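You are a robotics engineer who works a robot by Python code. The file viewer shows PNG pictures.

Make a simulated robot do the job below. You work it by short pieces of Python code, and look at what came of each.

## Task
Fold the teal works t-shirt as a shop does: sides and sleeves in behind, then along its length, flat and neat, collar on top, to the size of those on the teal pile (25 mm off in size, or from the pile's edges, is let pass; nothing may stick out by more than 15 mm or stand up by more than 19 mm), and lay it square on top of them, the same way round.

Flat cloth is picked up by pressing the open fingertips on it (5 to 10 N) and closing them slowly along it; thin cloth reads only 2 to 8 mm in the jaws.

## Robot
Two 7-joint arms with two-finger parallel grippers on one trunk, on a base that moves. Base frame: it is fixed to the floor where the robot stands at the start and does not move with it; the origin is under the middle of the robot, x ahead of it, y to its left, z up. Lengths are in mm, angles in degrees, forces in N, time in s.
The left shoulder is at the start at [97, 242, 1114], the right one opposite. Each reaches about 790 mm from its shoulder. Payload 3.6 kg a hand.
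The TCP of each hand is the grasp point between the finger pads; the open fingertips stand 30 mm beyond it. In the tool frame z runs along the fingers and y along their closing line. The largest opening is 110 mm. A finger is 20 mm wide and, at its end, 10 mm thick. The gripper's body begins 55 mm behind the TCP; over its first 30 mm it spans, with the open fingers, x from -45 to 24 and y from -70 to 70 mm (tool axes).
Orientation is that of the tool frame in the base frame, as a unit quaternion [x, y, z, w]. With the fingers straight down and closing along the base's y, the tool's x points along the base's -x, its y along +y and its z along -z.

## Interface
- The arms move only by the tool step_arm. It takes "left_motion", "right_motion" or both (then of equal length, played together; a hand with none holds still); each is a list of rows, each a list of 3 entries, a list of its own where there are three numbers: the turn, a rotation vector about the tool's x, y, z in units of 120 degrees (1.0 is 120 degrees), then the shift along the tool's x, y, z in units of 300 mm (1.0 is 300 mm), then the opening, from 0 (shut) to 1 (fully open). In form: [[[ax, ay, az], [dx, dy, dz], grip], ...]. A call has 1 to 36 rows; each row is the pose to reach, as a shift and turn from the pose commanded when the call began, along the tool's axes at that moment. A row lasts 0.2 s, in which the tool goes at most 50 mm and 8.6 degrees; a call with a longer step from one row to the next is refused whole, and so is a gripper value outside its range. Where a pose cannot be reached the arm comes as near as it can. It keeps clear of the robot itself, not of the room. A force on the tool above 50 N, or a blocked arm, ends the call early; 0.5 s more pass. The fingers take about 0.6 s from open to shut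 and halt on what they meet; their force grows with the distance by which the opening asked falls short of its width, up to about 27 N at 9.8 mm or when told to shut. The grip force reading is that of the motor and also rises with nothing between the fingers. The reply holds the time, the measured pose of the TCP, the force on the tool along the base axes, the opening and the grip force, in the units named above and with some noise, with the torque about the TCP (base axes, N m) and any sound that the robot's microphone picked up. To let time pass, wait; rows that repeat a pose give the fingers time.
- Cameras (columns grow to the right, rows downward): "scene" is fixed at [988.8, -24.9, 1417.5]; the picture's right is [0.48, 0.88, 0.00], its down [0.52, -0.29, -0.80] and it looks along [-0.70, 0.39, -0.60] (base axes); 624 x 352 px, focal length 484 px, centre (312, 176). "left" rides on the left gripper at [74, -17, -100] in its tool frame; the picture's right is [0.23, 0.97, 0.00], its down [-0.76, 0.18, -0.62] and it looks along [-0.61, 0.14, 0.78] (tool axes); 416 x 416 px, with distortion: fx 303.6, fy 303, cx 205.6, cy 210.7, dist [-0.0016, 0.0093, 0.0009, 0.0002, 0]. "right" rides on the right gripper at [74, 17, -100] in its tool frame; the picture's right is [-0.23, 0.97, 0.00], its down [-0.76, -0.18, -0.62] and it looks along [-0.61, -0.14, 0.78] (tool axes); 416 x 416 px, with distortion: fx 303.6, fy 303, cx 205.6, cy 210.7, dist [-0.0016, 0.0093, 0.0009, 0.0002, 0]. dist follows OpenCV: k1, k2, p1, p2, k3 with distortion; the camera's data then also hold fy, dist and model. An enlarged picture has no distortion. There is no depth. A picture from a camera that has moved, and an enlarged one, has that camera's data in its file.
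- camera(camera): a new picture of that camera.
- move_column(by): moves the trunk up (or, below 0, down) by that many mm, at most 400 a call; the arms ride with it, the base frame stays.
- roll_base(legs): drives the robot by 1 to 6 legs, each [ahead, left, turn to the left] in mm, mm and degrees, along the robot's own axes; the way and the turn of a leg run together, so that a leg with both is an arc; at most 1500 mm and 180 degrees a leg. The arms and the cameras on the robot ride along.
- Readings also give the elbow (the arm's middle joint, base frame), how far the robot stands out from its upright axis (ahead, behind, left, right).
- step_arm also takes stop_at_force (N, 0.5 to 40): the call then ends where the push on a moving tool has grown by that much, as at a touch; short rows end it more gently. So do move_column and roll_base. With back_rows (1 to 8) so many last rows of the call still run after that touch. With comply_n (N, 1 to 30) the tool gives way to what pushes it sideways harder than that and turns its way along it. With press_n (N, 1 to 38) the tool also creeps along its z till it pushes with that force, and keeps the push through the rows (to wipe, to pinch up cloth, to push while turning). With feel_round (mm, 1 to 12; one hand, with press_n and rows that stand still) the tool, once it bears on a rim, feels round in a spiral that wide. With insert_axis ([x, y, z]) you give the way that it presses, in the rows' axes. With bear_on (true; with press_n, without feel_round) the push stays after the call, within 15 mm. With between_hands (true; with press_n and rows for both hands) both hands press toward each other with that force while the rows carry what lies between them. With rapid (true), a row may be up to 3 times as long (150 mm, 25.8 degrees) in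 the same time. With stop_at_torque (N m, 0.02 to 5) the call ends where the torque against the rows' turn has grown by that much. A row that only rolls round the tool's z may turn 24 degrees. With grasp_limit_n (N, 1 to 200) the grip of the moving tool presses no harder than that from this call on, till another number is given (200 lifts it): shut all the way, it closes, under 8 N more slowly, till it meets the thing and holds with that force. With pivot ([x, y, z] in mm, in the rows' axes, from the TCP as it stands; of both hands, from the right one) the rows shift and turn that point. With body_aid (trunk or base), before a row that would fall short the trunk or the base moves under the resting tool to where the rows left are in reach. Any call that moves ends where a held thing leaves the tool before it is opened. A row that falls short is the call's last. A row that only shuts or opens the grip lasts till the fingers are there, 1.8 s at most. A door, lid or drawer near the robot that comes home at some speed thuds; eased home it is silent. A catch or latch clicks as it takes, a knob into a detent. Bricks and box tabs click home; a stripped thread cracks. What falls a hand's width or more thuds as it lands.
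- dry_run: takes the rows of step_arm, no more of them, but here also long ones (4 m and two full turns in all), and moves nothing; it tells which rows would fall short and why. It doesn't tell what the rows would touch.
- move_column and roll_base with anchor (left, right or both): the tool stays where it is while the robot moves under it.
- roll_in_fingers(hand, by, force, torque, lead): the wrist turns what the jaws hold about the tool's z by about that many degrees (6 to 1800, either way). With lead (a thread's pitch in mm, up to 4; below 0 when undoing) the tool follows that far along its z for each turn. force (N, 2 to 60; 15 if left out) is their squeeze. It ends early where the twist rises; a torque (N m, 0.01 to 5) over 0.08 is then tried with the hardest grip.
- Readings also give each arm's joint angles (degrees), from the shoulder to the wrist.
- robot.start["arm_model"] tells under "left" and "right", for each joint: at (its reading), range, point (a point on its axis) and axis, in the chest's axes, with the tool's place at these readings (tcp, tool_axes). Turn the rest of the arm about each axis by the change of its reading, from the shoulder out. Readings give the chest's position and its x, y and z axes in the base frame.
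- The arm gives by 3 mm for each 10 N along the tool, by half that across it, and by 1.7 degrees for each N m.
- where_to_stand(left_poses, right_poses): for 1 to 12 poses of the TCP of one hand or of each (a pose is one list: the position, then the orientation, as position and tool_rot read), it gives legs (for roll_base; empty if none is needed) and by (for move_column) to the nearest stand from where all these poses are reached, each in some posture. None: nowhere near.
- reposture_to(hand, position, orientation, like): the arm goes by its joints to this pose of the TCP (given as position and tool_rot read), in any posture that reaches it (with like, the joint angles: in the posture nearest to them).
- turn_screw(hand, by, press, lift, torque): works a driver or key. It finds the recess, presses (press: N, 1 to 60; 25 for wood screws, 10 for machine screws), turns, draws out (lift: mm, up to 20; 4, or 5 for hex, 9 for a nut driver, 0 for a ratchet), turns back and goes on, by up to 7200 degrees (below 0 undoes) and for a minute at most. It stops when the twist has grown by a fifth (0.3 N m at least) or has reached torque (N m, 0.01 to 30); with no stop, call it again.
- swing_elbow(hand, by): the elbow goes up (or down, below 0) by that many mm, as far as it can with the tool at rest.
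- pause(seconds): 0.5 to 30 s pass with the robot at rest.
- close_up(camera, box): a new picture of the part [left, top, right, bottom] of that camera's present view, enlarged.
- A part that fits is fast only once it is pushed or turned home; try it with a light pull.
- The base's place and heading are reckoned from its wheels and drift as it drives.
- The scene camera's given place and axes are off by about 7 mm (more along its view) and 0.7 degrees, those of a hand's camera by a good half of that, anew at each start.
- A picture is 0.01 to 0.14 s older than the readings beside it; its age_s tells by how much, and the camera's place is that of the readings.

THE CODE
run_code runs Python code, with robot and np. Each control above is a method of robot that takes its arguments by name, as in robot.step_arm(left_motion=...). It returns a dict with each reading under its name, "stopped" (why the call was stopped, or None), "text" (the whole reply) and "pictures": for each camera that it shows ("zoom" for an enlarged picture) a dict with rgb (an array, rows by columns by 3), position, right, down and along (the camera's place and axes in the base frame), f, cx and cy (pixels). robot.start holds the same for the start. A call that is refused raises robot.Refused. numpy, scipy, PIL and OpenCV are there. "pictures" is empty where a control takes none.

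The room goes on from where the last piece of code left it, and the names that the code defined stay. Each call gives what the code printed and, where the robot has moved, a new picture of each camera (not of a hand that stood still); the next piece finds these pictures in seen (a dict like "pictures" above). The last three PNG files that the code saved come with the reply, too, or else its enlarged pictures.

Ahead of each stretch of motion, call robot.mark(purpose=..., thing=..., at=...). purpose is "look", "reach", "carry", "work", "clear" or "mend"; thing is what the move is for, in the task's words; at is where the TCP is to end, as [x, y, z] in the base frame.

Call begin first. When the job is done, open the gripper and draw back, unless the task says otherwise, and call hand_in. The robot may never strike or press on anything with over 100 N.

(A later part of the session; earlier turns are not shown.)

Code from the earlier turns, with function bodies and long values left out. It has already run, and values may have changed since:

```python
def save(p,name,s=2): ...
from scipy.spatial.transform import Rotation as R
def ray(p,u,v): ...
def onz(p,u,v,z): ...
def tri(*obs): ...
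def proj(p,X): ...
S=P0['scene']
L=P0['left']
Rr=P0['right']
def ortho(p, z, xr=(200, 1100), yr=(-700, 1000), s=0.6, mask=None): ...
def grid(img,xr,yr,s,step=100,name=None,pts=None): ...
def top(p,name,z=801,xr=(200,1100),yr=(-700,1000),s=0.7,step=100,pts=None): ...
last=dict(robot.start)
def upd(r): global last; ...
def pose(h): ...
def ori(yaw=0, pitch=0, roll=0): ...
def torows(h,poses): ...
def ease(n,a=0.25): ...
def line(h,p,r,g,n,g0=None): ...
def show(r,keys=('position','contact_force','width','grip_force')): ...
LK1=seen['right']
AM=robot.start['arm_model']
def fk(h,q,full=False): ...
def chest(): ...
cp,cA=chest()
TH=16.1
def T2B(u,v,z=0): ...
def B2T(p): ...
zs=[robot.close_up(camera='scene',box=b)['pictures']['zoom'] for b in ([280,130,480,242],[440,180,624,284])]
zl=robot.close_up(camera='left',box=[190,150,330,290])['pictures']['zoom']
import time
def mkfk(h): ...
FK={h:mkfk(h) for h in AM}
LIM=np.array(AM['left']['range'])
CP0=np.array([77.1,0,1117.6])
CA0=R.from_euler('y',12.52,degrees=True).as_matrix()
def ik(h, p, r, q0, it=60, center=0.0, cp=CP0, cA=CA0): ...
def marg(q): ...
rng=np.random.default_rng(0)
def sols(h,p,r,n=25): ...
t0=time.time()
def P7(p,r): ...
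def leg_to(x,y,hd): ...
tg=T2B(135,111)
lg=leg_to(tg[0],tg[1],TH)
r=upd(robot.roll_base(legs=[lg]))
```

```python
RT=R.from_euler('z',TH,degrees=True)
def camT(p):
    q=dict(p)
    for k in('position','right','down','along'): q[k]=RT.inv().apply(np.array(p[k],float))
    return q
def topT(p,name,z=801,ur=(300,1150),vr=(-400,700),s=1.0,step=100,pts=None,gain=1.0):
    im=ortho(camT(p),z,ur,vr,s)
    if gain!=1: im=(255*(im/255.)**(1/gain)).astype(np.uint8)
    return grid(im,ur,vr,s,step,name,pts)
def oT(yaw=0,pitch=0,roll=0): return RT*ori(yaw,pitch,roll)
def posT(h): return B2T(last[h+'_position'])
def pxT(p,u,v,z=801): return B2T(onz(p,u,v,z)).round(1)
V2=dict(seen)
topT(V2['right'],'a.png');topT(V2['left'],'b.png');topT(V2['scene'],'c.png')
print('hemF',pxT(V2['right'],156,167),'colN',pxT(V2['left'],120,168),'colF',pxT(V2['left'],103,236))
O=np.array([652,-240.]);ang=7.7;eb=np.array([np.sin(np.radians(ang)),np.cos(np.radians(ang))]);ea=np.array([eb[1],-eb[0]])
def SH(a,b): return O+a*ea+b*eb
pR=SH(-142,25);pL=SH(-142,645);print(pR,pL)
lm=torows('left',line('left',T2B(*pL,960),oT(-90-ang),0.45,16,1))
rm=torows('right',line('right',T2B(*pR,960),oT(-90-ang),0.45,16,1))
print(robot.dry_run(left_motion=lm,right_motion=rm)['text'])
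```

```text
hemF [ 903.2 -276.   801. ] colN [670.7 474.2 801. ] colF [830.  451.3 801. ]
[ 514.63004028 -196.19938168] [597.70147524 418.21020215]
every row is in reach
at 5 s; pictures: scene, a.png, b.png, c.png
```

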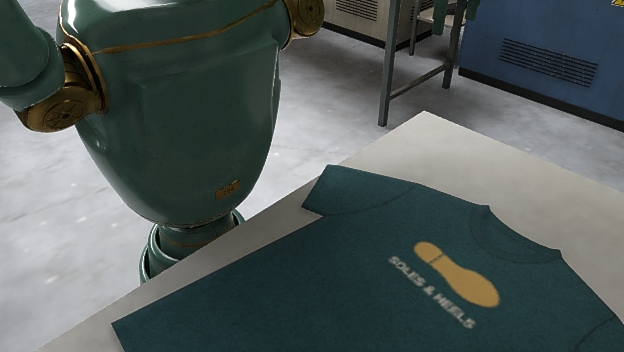

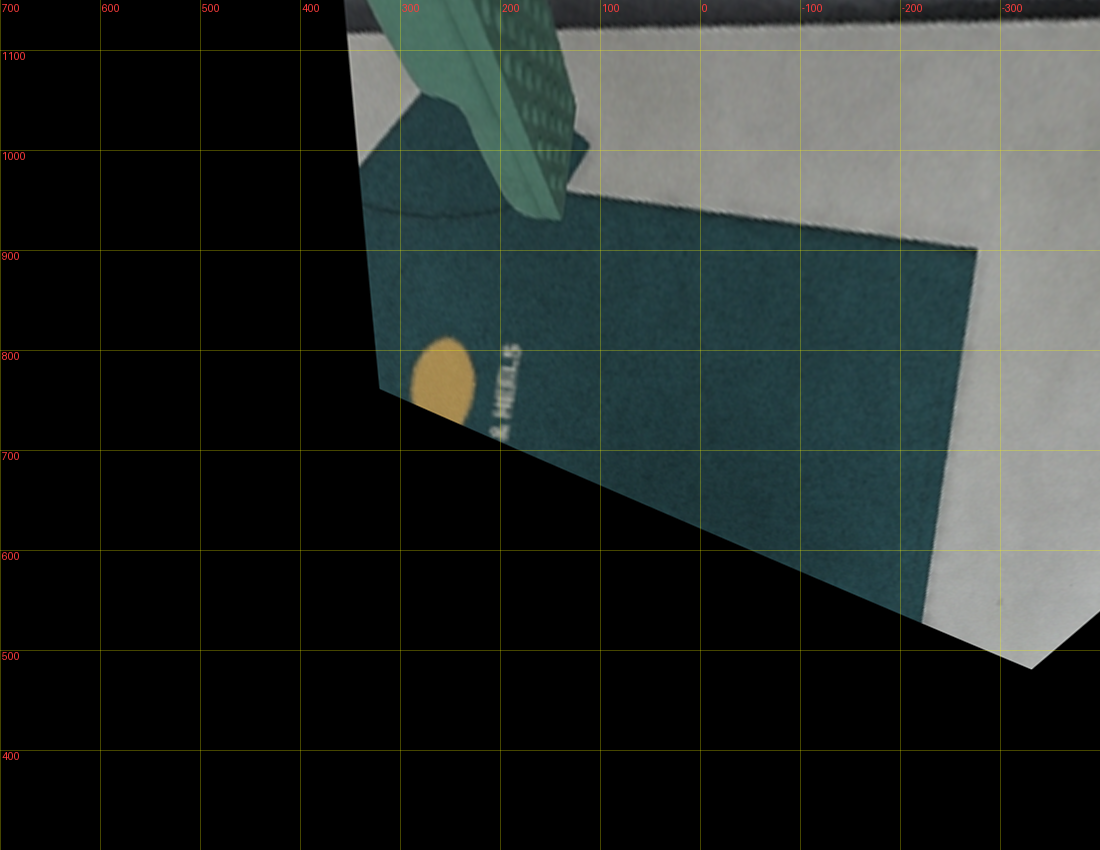

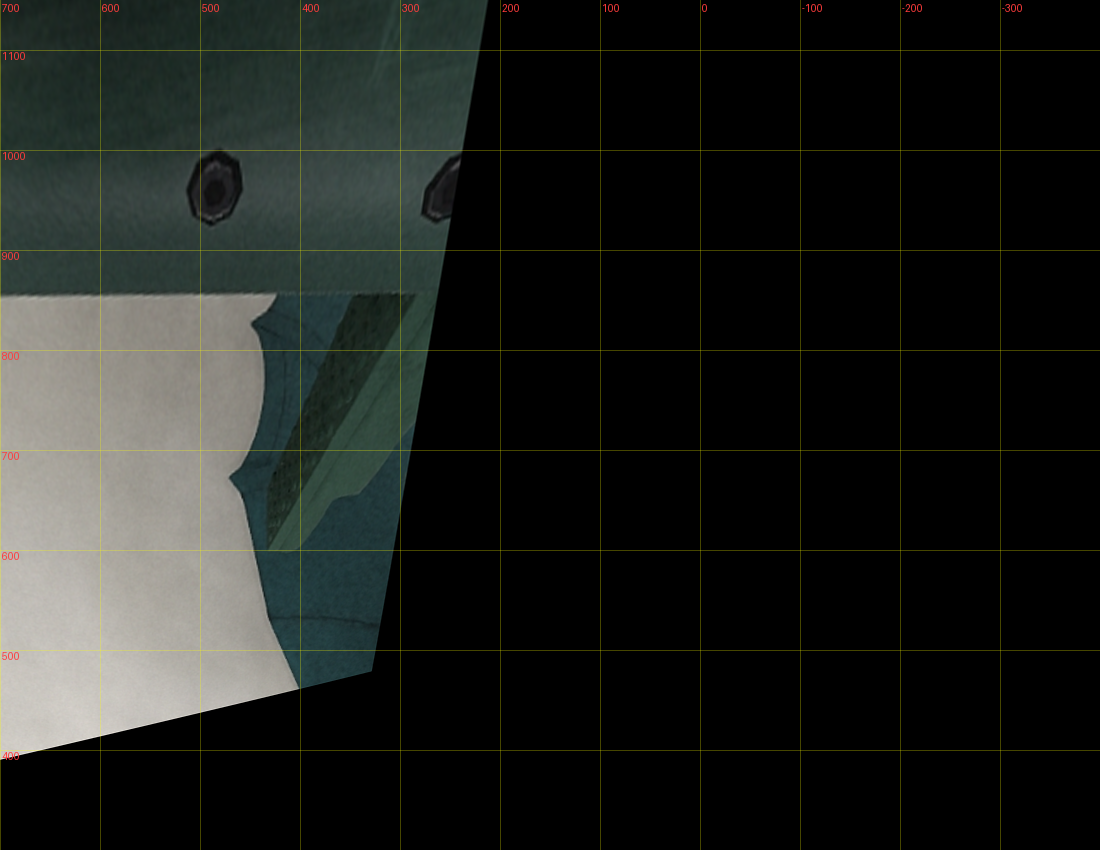

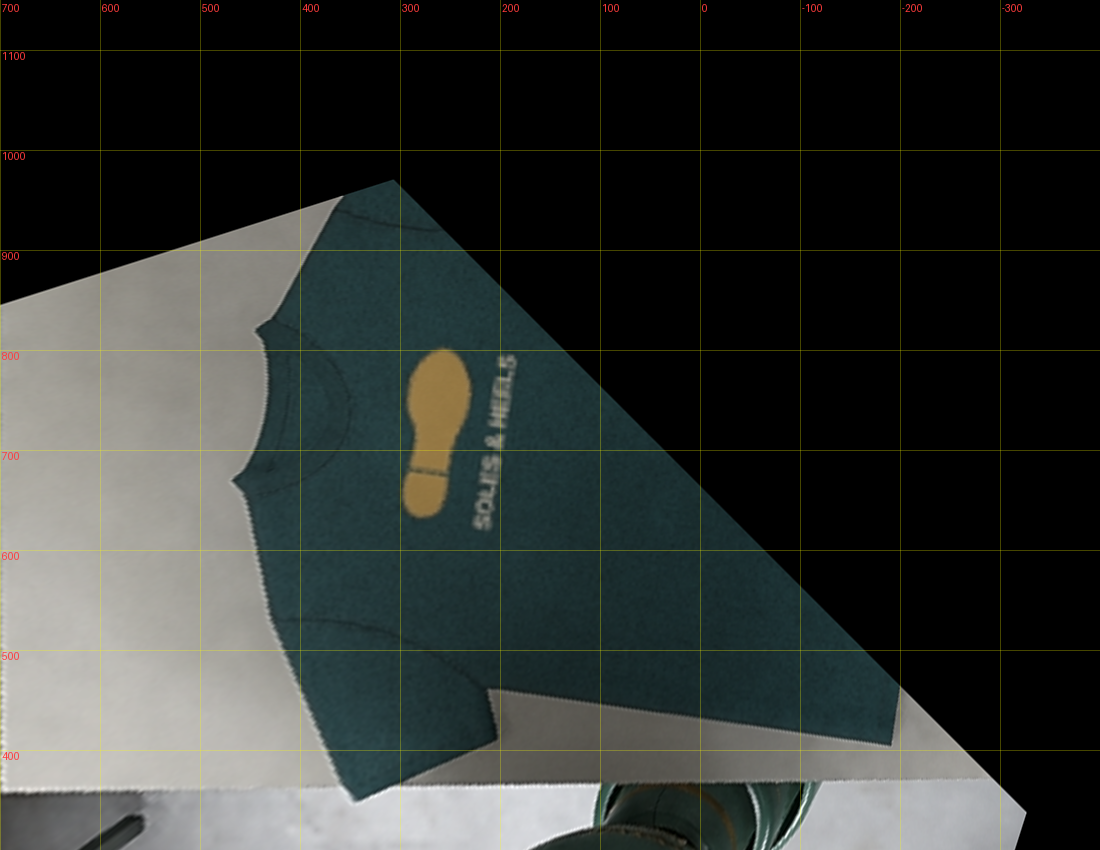

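```python
robot.mark(purpose='reach',thing='teal t-shirt, near fold line',at=T2B(*pL,830).round().tolist())
lm=torows('left',line('left',T2B(*pL,930),oT(-90-ang),0.42,16,1))
rm=torows('right',line('right',T2B(*pR,930),oT(-90-ang),0.42,16,1))
r=upd(robot.step_arm(left_motion=lm,right_motion=rm));print(r['text'])
cl=robot.camera(camera='left')['pictures']['left'];cr=robot.camera(camera='right')['pictures']['right']
print(posT('left'),posT('right'))
topT(cl,'a.png',ur=(400,800),vr=(150,550),s=2,step=50,pts=[pL]);topT(cr,'b.png',ur=(300,700),vr=(-450,-50),s=2,step=50,pts=[pR])
```

```text
t: 8.5
left_position: [458.0, 568.0, 930.1]
left_tool_rot: [0.653, 0.757, 0.001, 0.001]
left_contact_force: [-0.4, -0.5, 0.2]
left_moment: [0.08, -0.06, 0.01]
left_width: 46.1
left_grip_force: 0.1
left_joint angles: [-35.4, 127.4, 37.1, 115.3, 127.8, -76.9, -28.6]
left_elbow: [216.0, 681.1, 1234.1]
right_position: [549.9, -45.4, 929.9]
right_tool_rot: [0.653, 0.758, -0.001, 0.001]
right_contact_force: [0.0, 0.3, 0.0]
right_moment: [-0.05, 0.01, 0.01]
right_width: 47.2
right_grip_force: 0.1
right_joint angles: [111.3, 76.5, -98.3, 133.9, -122.9, 107.9, -59.4]
right_elbow: [440.1, -313.1, 1125.0]
left joints allow a turn about the tool's z of: [150.0, -220.0]
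right joints allow a turn about the tool's z of: [230.0, -110.0]
trunk travel left (down, up): [-231.0, 532.0]
robot x, y, heading: [98.8, 149.0, 16.3]
stands out: [520.0, 300.0, 560.0, 600.0]
chest position: [173.4, 169.3, 1118.1]
chest axes: [[0.9364, 0.2763, -0.2162], [-0.283, 0.9591, -0.0001], [0.2073, 0.0613, 0.9763]]
[597.55157568 418.71244835 930.1       ] [ 515.74237161 -196.11470145  929.9       ]
at 8 s; pictures: scene, right, left, a.png, b.png
```

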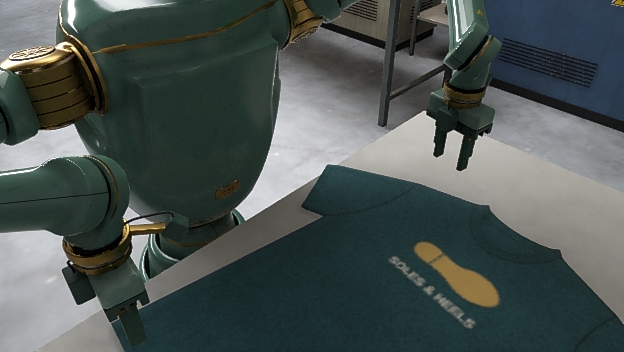

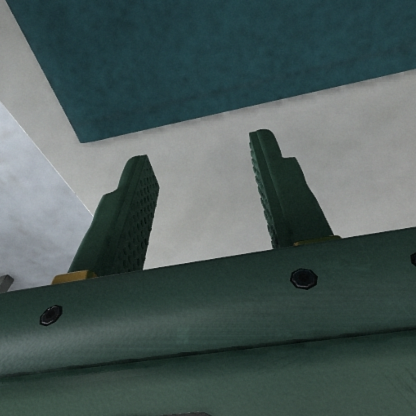

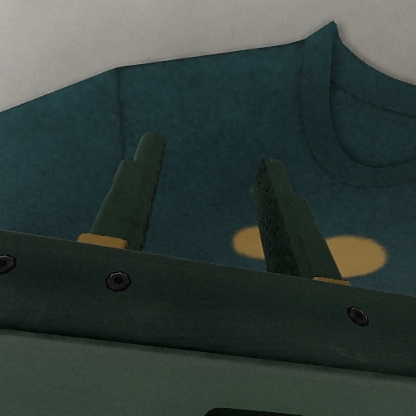

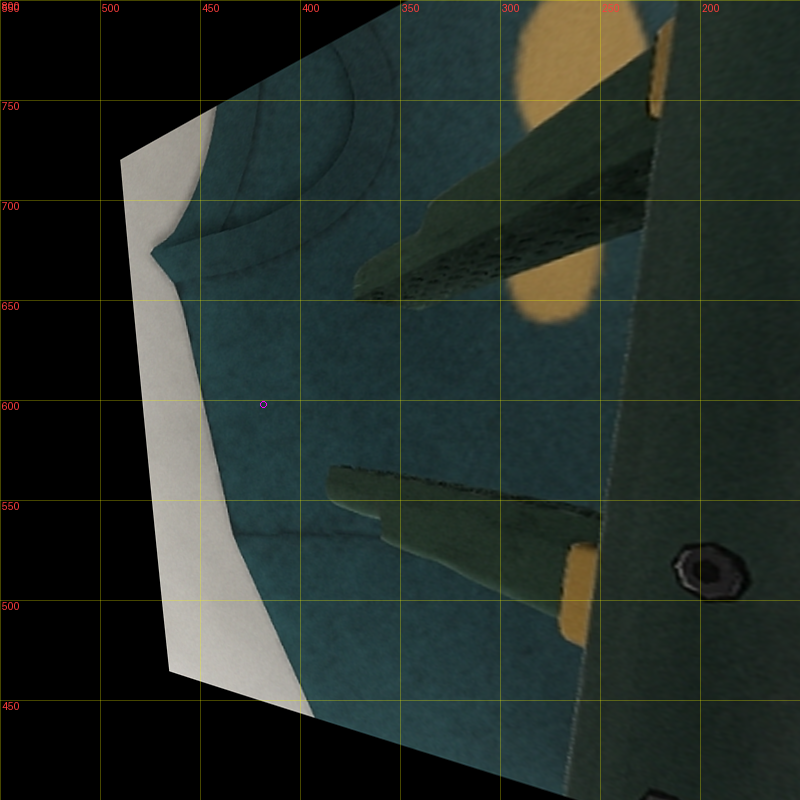

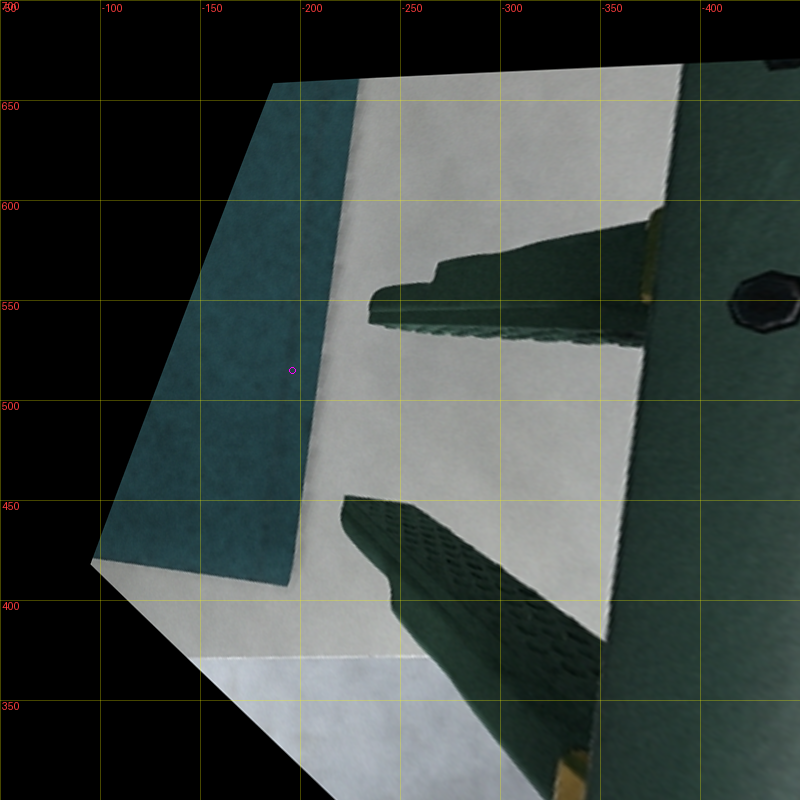

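```python
pL=np.array([602,425.]);pR=np.array([517.3,-185.])
def both(Lp,Rp,dry=False,**k):
    a={}
    if Lp is not None:a['left_motion']=torows('left',Lp)
    if Rp is not None:a['right_motion']=torows('right',Rp)
    if dry: return robot.dry_run(**a)['text']
    return upd(robot.step_arm(**a,**k))
def st(r):
    print('t',r.get('t'),'stopped',r.get('stopped'))
    for h in('left','right'): print(' ',h,posT(h).round(1),'F',RT.inv().apply(last[h+'_contact_force']).round(1),'w',last[h+'_width'],'g',last[h+'_grip_force'],np.round(last[h+'_joint angles']))
G=0.42
r=both(line('left',T2B(*pL,842),oT(-90-ang),G,4),line('right',T2B(*pR,842),oT(-90-ang),G,4));st(r)
Z3=[0,0,0]
rows=[[Z3,Z3,G]]*7
r=upd(robot.step_arm(left_motion=rows,right_motion=rows,press_n=7));st(r);print(r['text'][:300])
```

```text
t 10.5 stopped None
  left [601.9 425.3 843.5] F [-0.3  0.1  0. ] w 46.1 g 0.0 [-50. 128.  37. 112. 114. -66. -30.]
  right [ 517.3 -184.5  842.3] F [-0.2  0.2  0.1] w 47.2 g 0.0 [  98.   73. -103.  132. -131.   93.  -50.]
t 12.2 stopped None
  left [601.8 424.7 833.6] F [-0.9 -0.8  6.1] w 46.1 g 0.1 [-52. 129.  37. 111. 113. -64. -30.]
  right [ 516.7 -184.5  830.8] F [-0.8  0.   7.4] w 44.3 g 0.0 [  96.   72. -103.  131. -132.   91.  -48.]
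t: 12.2
left_position: [460.4, 574.9, 833.6]
left_tool_rot: [0.655, 0.755, 0.001, 0.001]
left_contact_force: [-0.6, -1.0, 6.1]
left_mean force: [-0.42, -0.27, 2.49]
left_moment: [0.05, -0.13, 0.01]
left_width: 46.1
left_grip_force: 0.1
left_joint angles: [-51.5, 128.9, 37.3, 111.1, 112.7, -64.5, -30
at 12 s; pictures: scene, right, left
```

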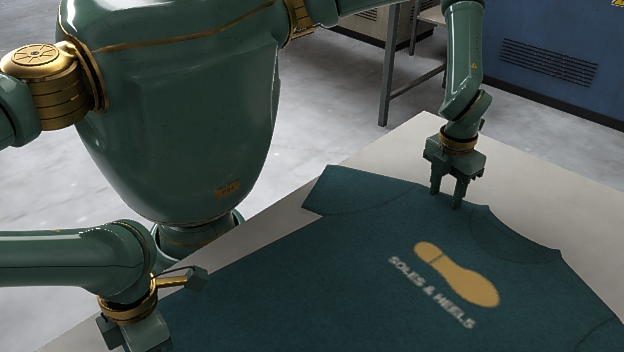

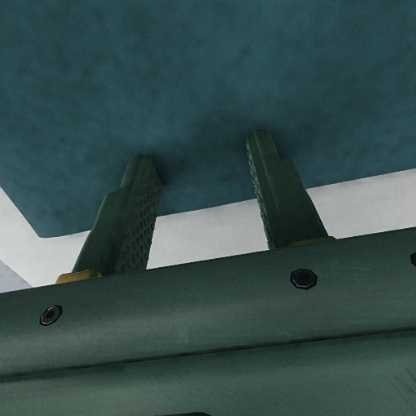

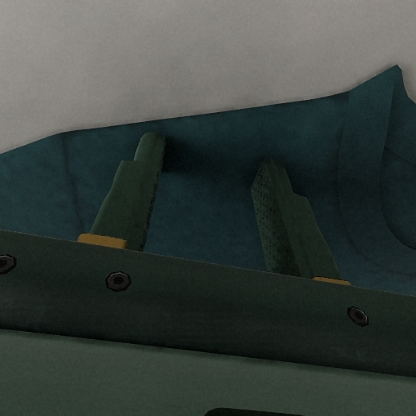

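```python
robot.mark(purpose='work',thing='teal t-shirt, pinch near fold line',at=list(last['left_position']))
rows=[[Z3,Z3,float(g)] for g in (0.36,0.30,0.24,0.18,0.12,0,0,0)]
r=upd(robot.step_arm(left_motion=rows,right_motion=rows,press_n=7));st(r)
a=robot.close_up(camera='left',box=[110,60,310,260])['pictures']['zoom'];b=robot.close_up(camera='right',box=[110,60,310,260])['pictures']['zoom']
def gam(im,g=1.6): return (255*(im/255.)**(1/g)).astype(np.uint8)
save(np.hstack([gam(a['rgb']),gam(b['rgb'])]),'a.png',1.5)
```

```text
t 21.2 stopped None
  left [602.2 423.9 833.8] F [ 0.4 -0.7  5.8] w 5.0 g 5.6 [-51. 129.  37. 111. 113. -64. -30.]
  right [ 517.  -184.5  830.8] F [ 1.5 -0.4  8.7] w 4.7 g 4.6 [  96.   72. -103.  131. -132.   92.  -48.]
at 21 s; pictures: scene, right, left, a.png
```

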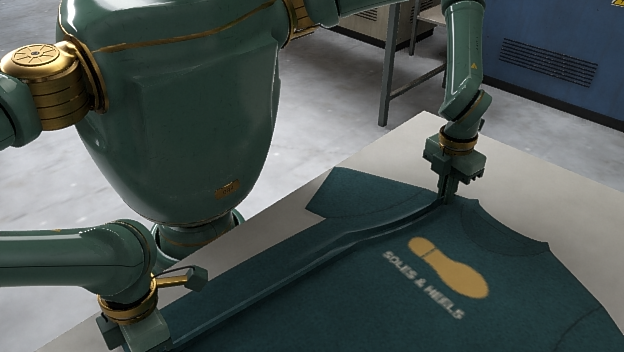

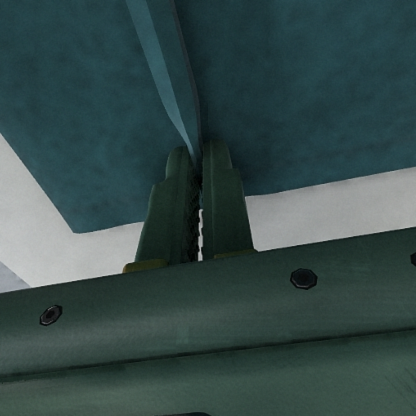

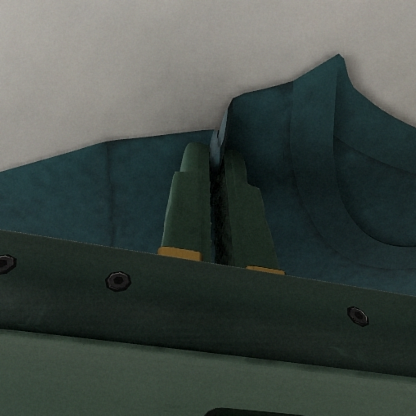

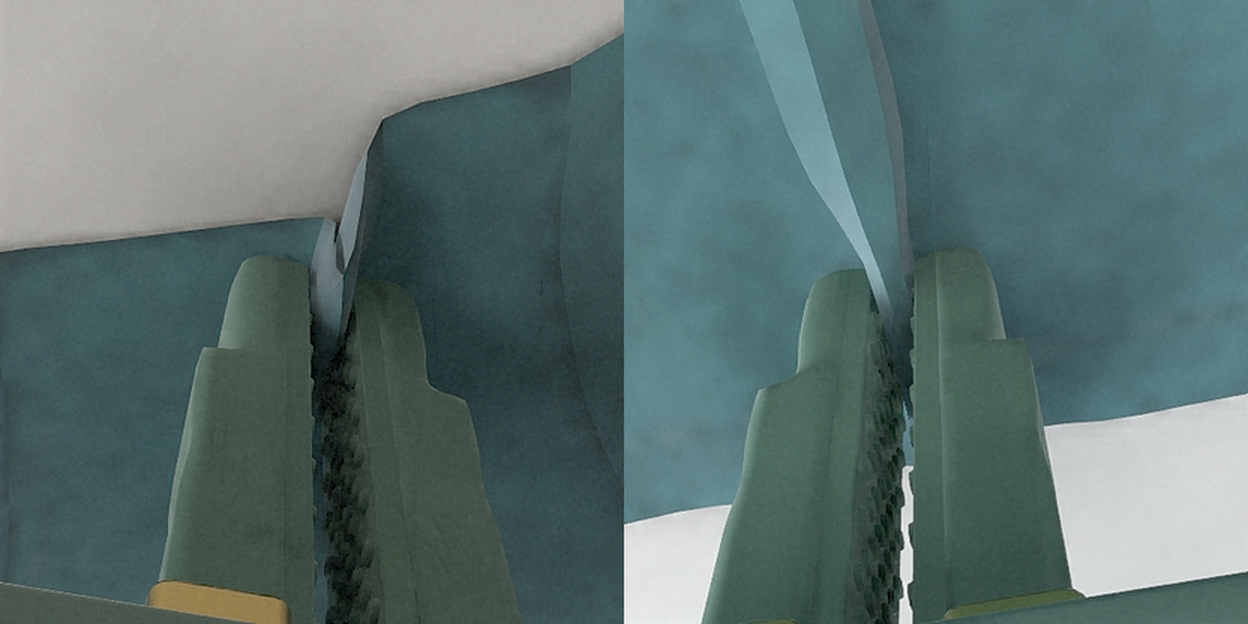

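```python
ZL,ZR=834.0,831.5   # TCP heights with the tips on the cloth
l0=posT('left');r0=posT('right');D=np.linalg.norm((l0-r0)[:2]);mid=(l0+r0)[:2]/2;a0=np.degrees(np.arctan2(*(l0-r0)[:2]));print(D,mid,a0)
def pair(mid,angd,D,h,yaw,g=0,pitch=0):
    e=np.array([np.sin(np.radians(angd)),np.cos(np.radians(angd))])
    o=RT*R.from_euler('z',-angd,degrees=True)*R.from_euler('y',-pitch,degrees=True)*ori(yaw)
    tip=o.apply([0,0,30]);  # h = height of the fingertips
    return ((T2B(*(mid+e*D/2),ZL-30+h)-tip,o,g),(T2B(*(mid-e*D/2),ZR-30+h)-tip,o,g))
pp=[]
for s in ease(13):
    pp.append(pair(np.array([mid[0]+(715-mid[0])*s**1.4,mid[1]]),a0*(1-s),D+2*s,255*s,-90))
Lp,Rp=zip(*pp);print(both(Lp,Rp,dry=True))
robot.mark(purpose='work',thing='teal t-shirt, fold near side under',at=Lp[-1][0].round().tolist())
r=both(Lp,Rp);st(r)
z=robot.camera(camera='scene')['pictures']['scene'];save(gam(z['rgb'],1.3),'a.png',2)
```

```text
614.3767980645101 [559.59546364 119.71115059] 7.968578773309833
every row is in reach
t 24.5 stopped None
  left [ 715.2  429.1 1086.1] F [ 0.  -0.9 -0.3] w 4.7 g 3.4 [ -43.  140.   62.   74.  154. -114.  -25.]
  right [ 716.4 -189.2 1082.9] F [-0.   0.9 -0.4] w 4.3 g 4.0 [ 127.   43. -100.   75. -118.  126. -102.]
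at 25 s; pictures: scene, right, left, a.png
```

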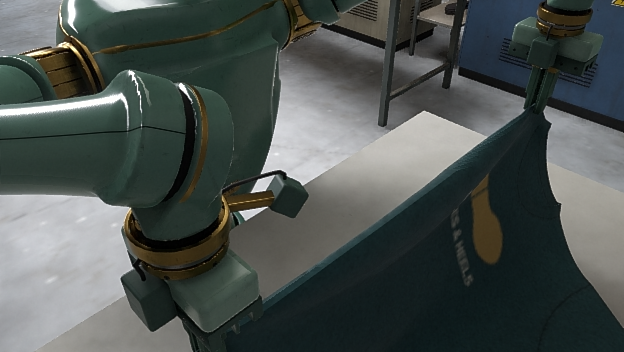

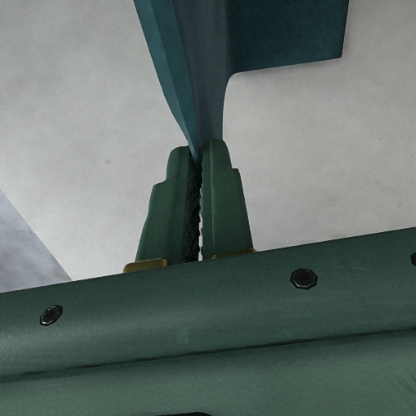

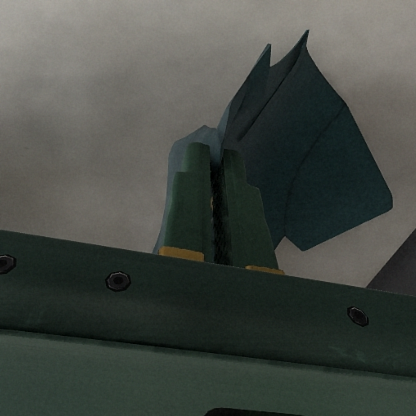

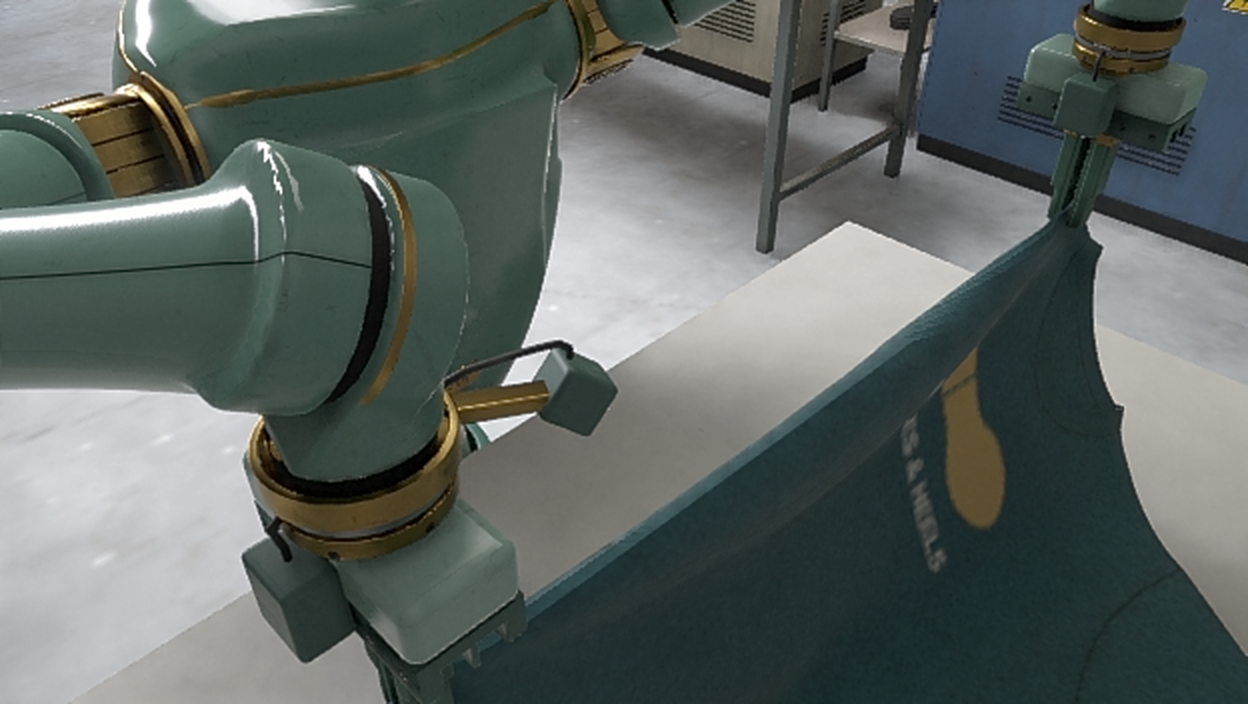

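```python
def laypath(u0,h0,u1,h1,vm,D,tilt,n):
    pp=[]
    for s in ease(n,0.2):
        pp.append(pair(np.array([u0+(u1-u0)*s,vm]),0,D,h0+(h1-h0)*s,-90,0,tilt*s**1.5))
    return zip(*pp)
for u1,tilt in((450,0),(470,0),(470,15),(490,15),(500,25),(520,30)):
    Lp,Rp=laypath(715,255,u1,8,mid[1],D+2,tilt,16);print(u1,tilt,both(Lp,Rp,dry=True))
a=robot.close_up(camera='left',box=[130,20,400,290])['pictures']['zoom'];b=robot.close_up(camera='right',box=[110,0,360,250])['pictures']['zoom']
save(np.hstack([gam(a['rgb'],1.8),gam(b['rgb'])]),'a.png',1.5)
```

```text
450 0 right hand would fall short: row 16 (row 16: joint 4 at its end (1 is at the shoulder); short by 5.0 mm and 0.0 degrees; the last pose is in reach with the trunk moved by 50.0 mm; with body_aid the robot looks for a place from which the rows are in reach)
470 0 every row is in reach
470 15 left hand would fall short: row 14, 15, 16 (row 14: joint 4 at its end (1 is at the shoulder); short by 24.0 mm and 2.0 degrees; the last pose is in reach with the trunk moved by 50.0 mm; with body_aid the robot looks for a place from which the rows are in reach)
right hand would fall short: row 13, 14, 15, 16 (row 13: joint 4 at its end (1 is at the shoulder); short by 8.0 mm and 1.0 degrees; the last pose is in reach with the trunk moved by 50.0 mm; with body_aid the robot looks for a place from which the rows are in reach)
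490 15 left hand would fall short: row 15, 16 (row 15: joint 4 at its end (1 is at the shoulder); short by 13.0 mm and 1.0 degrees; the last pose is in reach with the trunk moved by 50.0 mm; with body_aid the robot looks for a place from which the rows are in reach)
right hand would fall short: row 14, 15, 16 (row 14: joint 4 at its end (1 is at the shoulder); short by 6.0 mm and 0.0 degrees; the last pose is in reach with the trunk moved by 50.0 mm; with body_aid the robot looks for a place from which the rows are in reach)
500 25 left hand would fall short: row 13, 14, 15, 16 (row 13: joint 4 at its end (1 is at the shoulder); short by 3.0 mm and 0.0 degrees; the last pose is in reach with the trunk moved by 50.0 mm; with body_aid the robot looks for a place from which the rows are in reach)
right hand would fall short: row 13, 14, 15, 16 (row 13: joint 4 at its end (1 is at the shoulder); short by 9.0 mm and 1.0 degrees; the last pose is in reach with the trunk moved by 50.0 mm; with body_aid the robot looks for a place from which the rows are in reach)
520 30 left hand would fall short: row 14, 15, 16 (row 14: joint 4 at its end (1 is at the shoulder); short by 19.0 mm and 2.0 degrees; the last pose is in reach with the trunk moved by 50.0 mm; with body_aid the robot looks for a place from which the rows are in reach)
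right hand would fall short: row 13, 14, 15, 16 (row 13: joint 4 at its end (1 is at the shoulder); short by 4.0 mm and 0.0 degrees; the last pose is in reach with the trunk moved by 50.0 mm; with body_aid the robot looks for a place from which the rows are in reach)
at 26 s; pictures: scene, a.png
```

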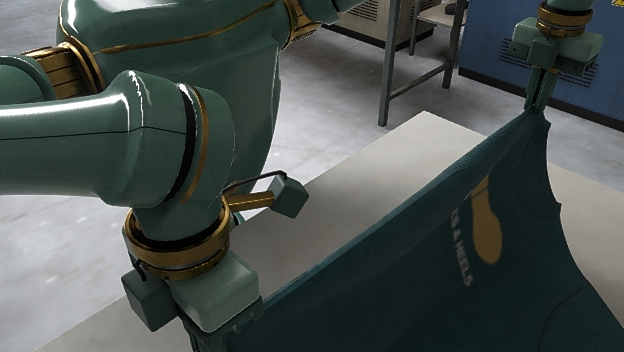

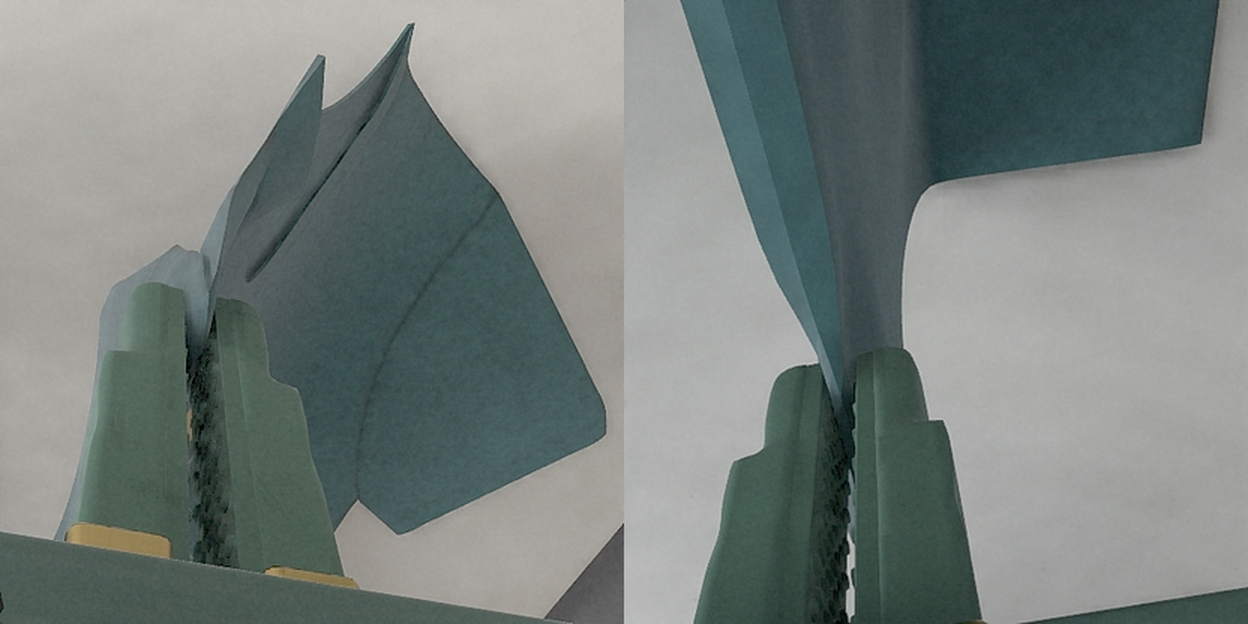

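```python
def polypath(pts,n,a=0.2):
    pts=np.array(pts,float);d=np.concatenate([[0],np.cumsum(np.linalg.norm(np.diff(pts[:,:2],axis=0),axis=1))]);d/=d[-1]
    return np.array([[np.interp(s,d,pts[:,k]) for k in range(pts.shape[1])] for s in ease(n,a)])
path=polypath([(715,255),(706,236),(670,207),(490,22),(466,7)],17)
Lp,Rp=zip(*[pair(np.array([u,mid[1]]),0,D+2,h,-90) for u,h in path]);t=both(Lp,Rp,dry=True);print(t)
assert 'every row' in t
robot.mark(purpose='work',thing='teal t-shirt, fold near side under',at=Lp[-1][0].round().tolist())
r=both(Lp,Rp);st(r)
z=robot.camera(camera='scene')['pictures']['scene'];save(gam(z['rgb'],1.3),'a.png',2)
```

```text
every row is in reach
t 29.8 stopped None
  left [465.9 427.4 841.3] F [ 0.5 -0.9  1.3] w 5.0 g 4.0 [-49. 104.  39. 141.  99. -83.  -2.]
  right [ 465.6 -189.   838.8] F [0.7 0.4 1.3] w 4.7 g 4.4 [  95.   80. -104.  142. -135.   94.  -54.]
at 30 s; pictures: scene, right, left, a.png
```

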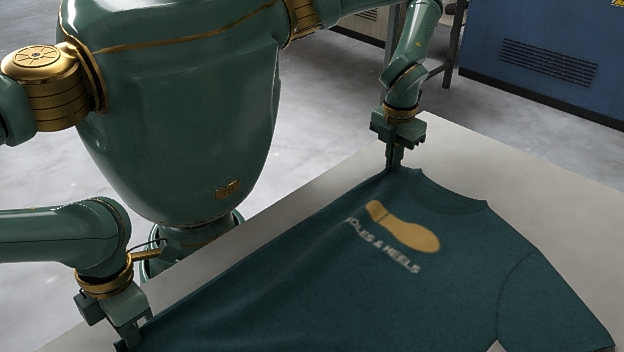

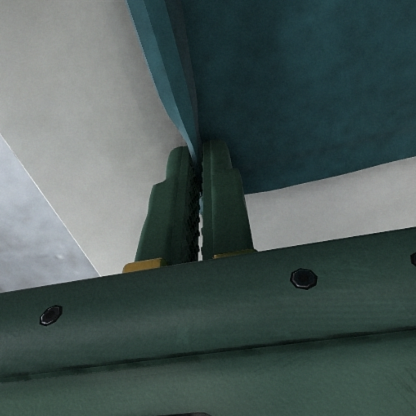

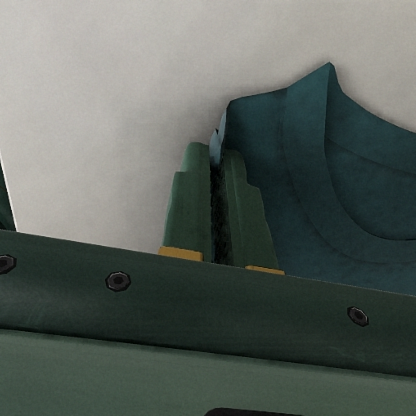

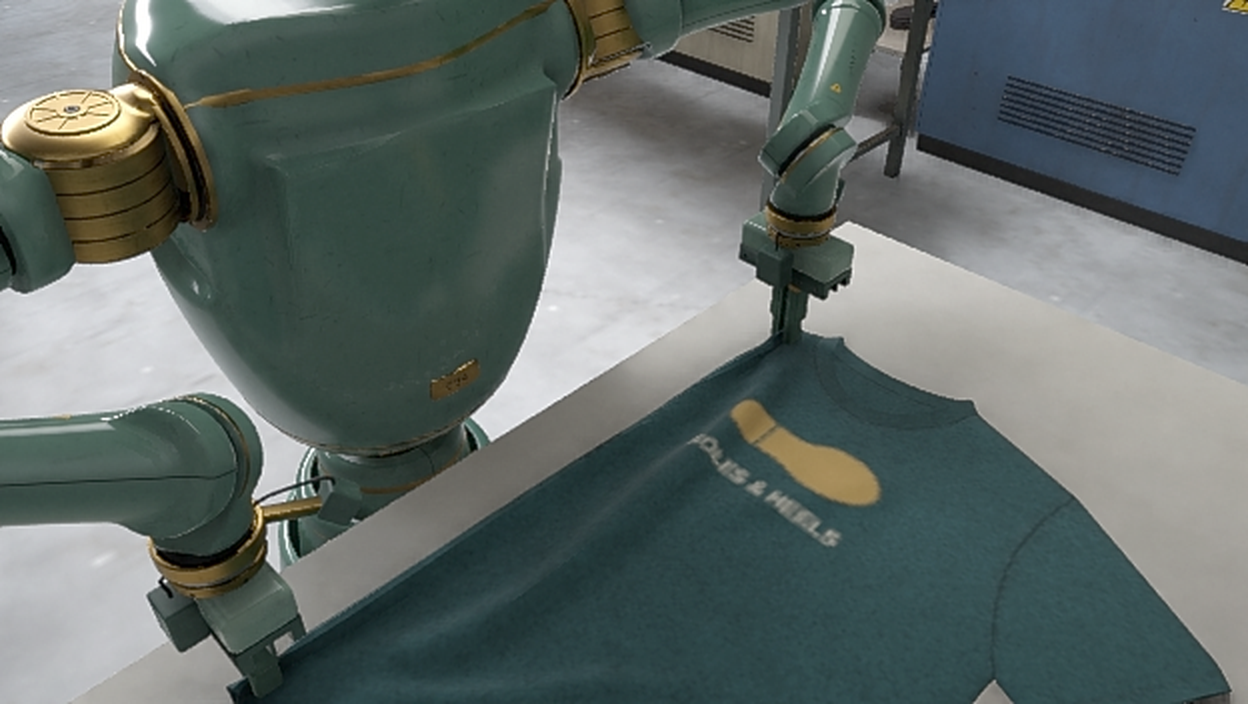

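```python
z=robot.close_up(camera='scene',box=[100,150,460,352])['pictures']['zoom'];save(gam(z['rgb'],1.7),'a.png',2)
topT(seen['scene'],'b.png',z=804,ur=(350,1050),vr=(-300,600),s=1.3,gain=1.6)
a=robot.close_up(camera='left',box=[130,20,400,290])['pictures']['zoom'];b=robot.close_up(camera='right',box=[110,0,400,290])['pictures']['zoom']
save(np.hstack([gam(a['rgb'],1.8),gam(b['rgb'])]),'c.png',1.5)
```

```text
at 30 s; pictures: a.png, b.png, c.png
```

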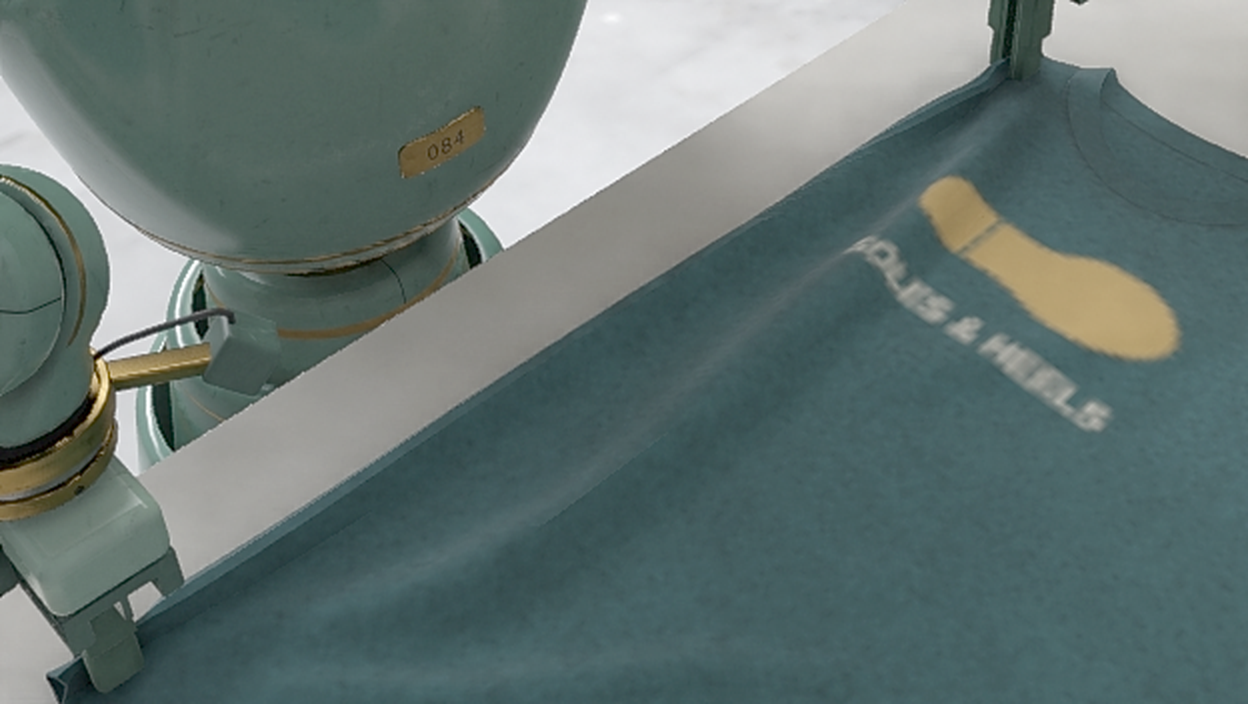

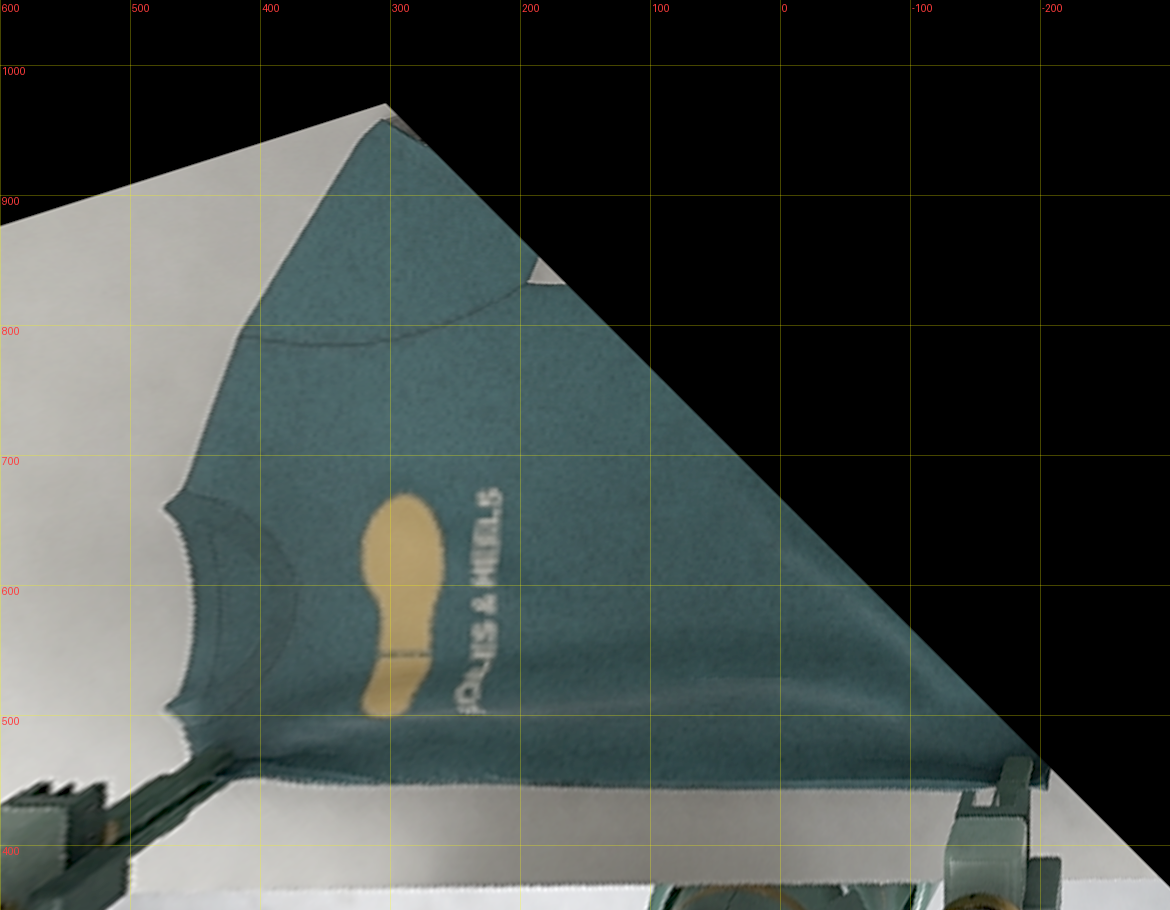

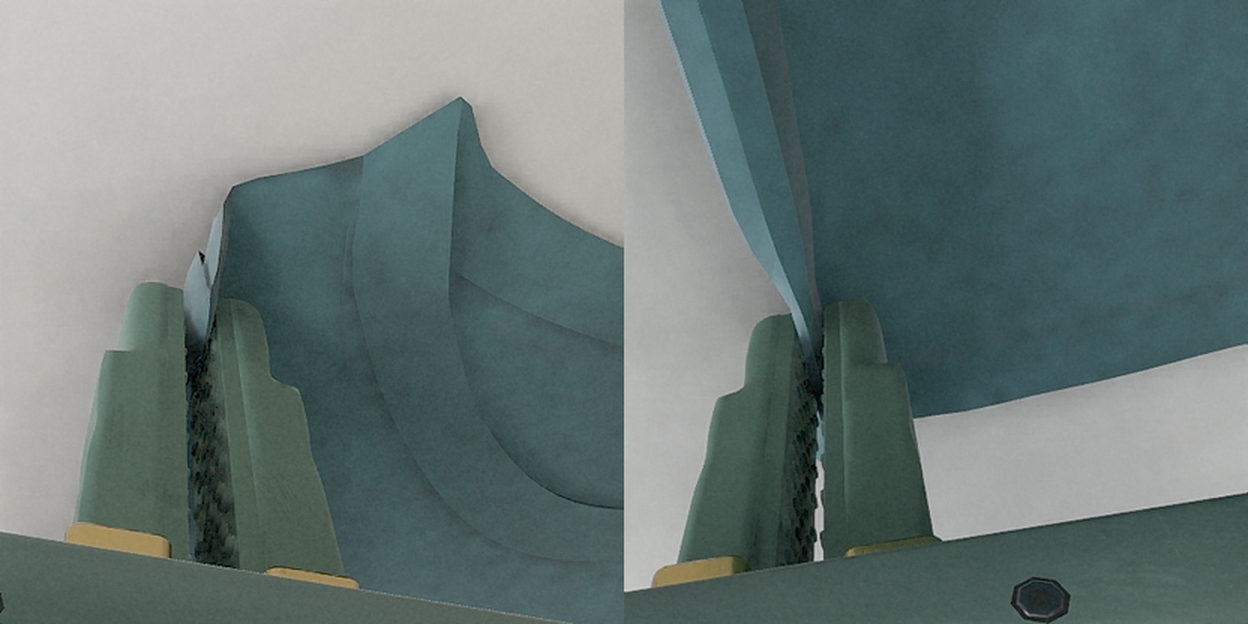

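```python
robot.mark(purpose='clear',thing='teal t-shirt',at=T2B(720,428,950).round().tolist())
pp=[pair(np.array([466,mid[1]]),0,D+2,7,-90,0.2),pair(np.array([465,mid[1]]),0,D+2,10,-90,0.25),pair(np.array([464,mid[1]]),0,D+2,25,-90,0.3)]
for u,h in polypath([(464,25),(475,65),(520,105),(600,125),(720,125)],9):
    pp.append(pair(np.array([u,mid[1]]),0,D+2,h,-90,G))
Lp,Rp=zip(*pp);t=both(Lp,Rp,dry=True);print(t)
assert 'every row' in t
r=both(Lp,Rp);st(r)
V3={k:robot.camera(camera=k)['pictures'][k] for k in('scene','left','right')}
topT(V3['scene'],'a.png',z=804,ur=(350,1050),vr=(-300,600),s=1.3,gain=1.6)
topT(V3['left'],'b.png',z=804,ur=(500,950),vr=(100,550),s=2,step=50,gain=1.5);topT(V3['right'],'c.png',z=803,ur=(450,900),vr=(-450,0),s=2,step=50)
```

```text
every row is in reach
t 33.1 stopped None
  left [720.  427.7 958.5] F [-0.2 -0.7  0.3] w 46.1 g 0.1 [-52. 138.  54.  81. 139. -91. -33.]
  right [ 719.6 -188.6  956.3] F [-0.3  0.2  0.2] w 46.1 g 0.1 [ 111.   47.  -97.   83. -120.  109.  -89.]
at 33 s; pictures: scene, right, left, a.png, b.png, c.png
```

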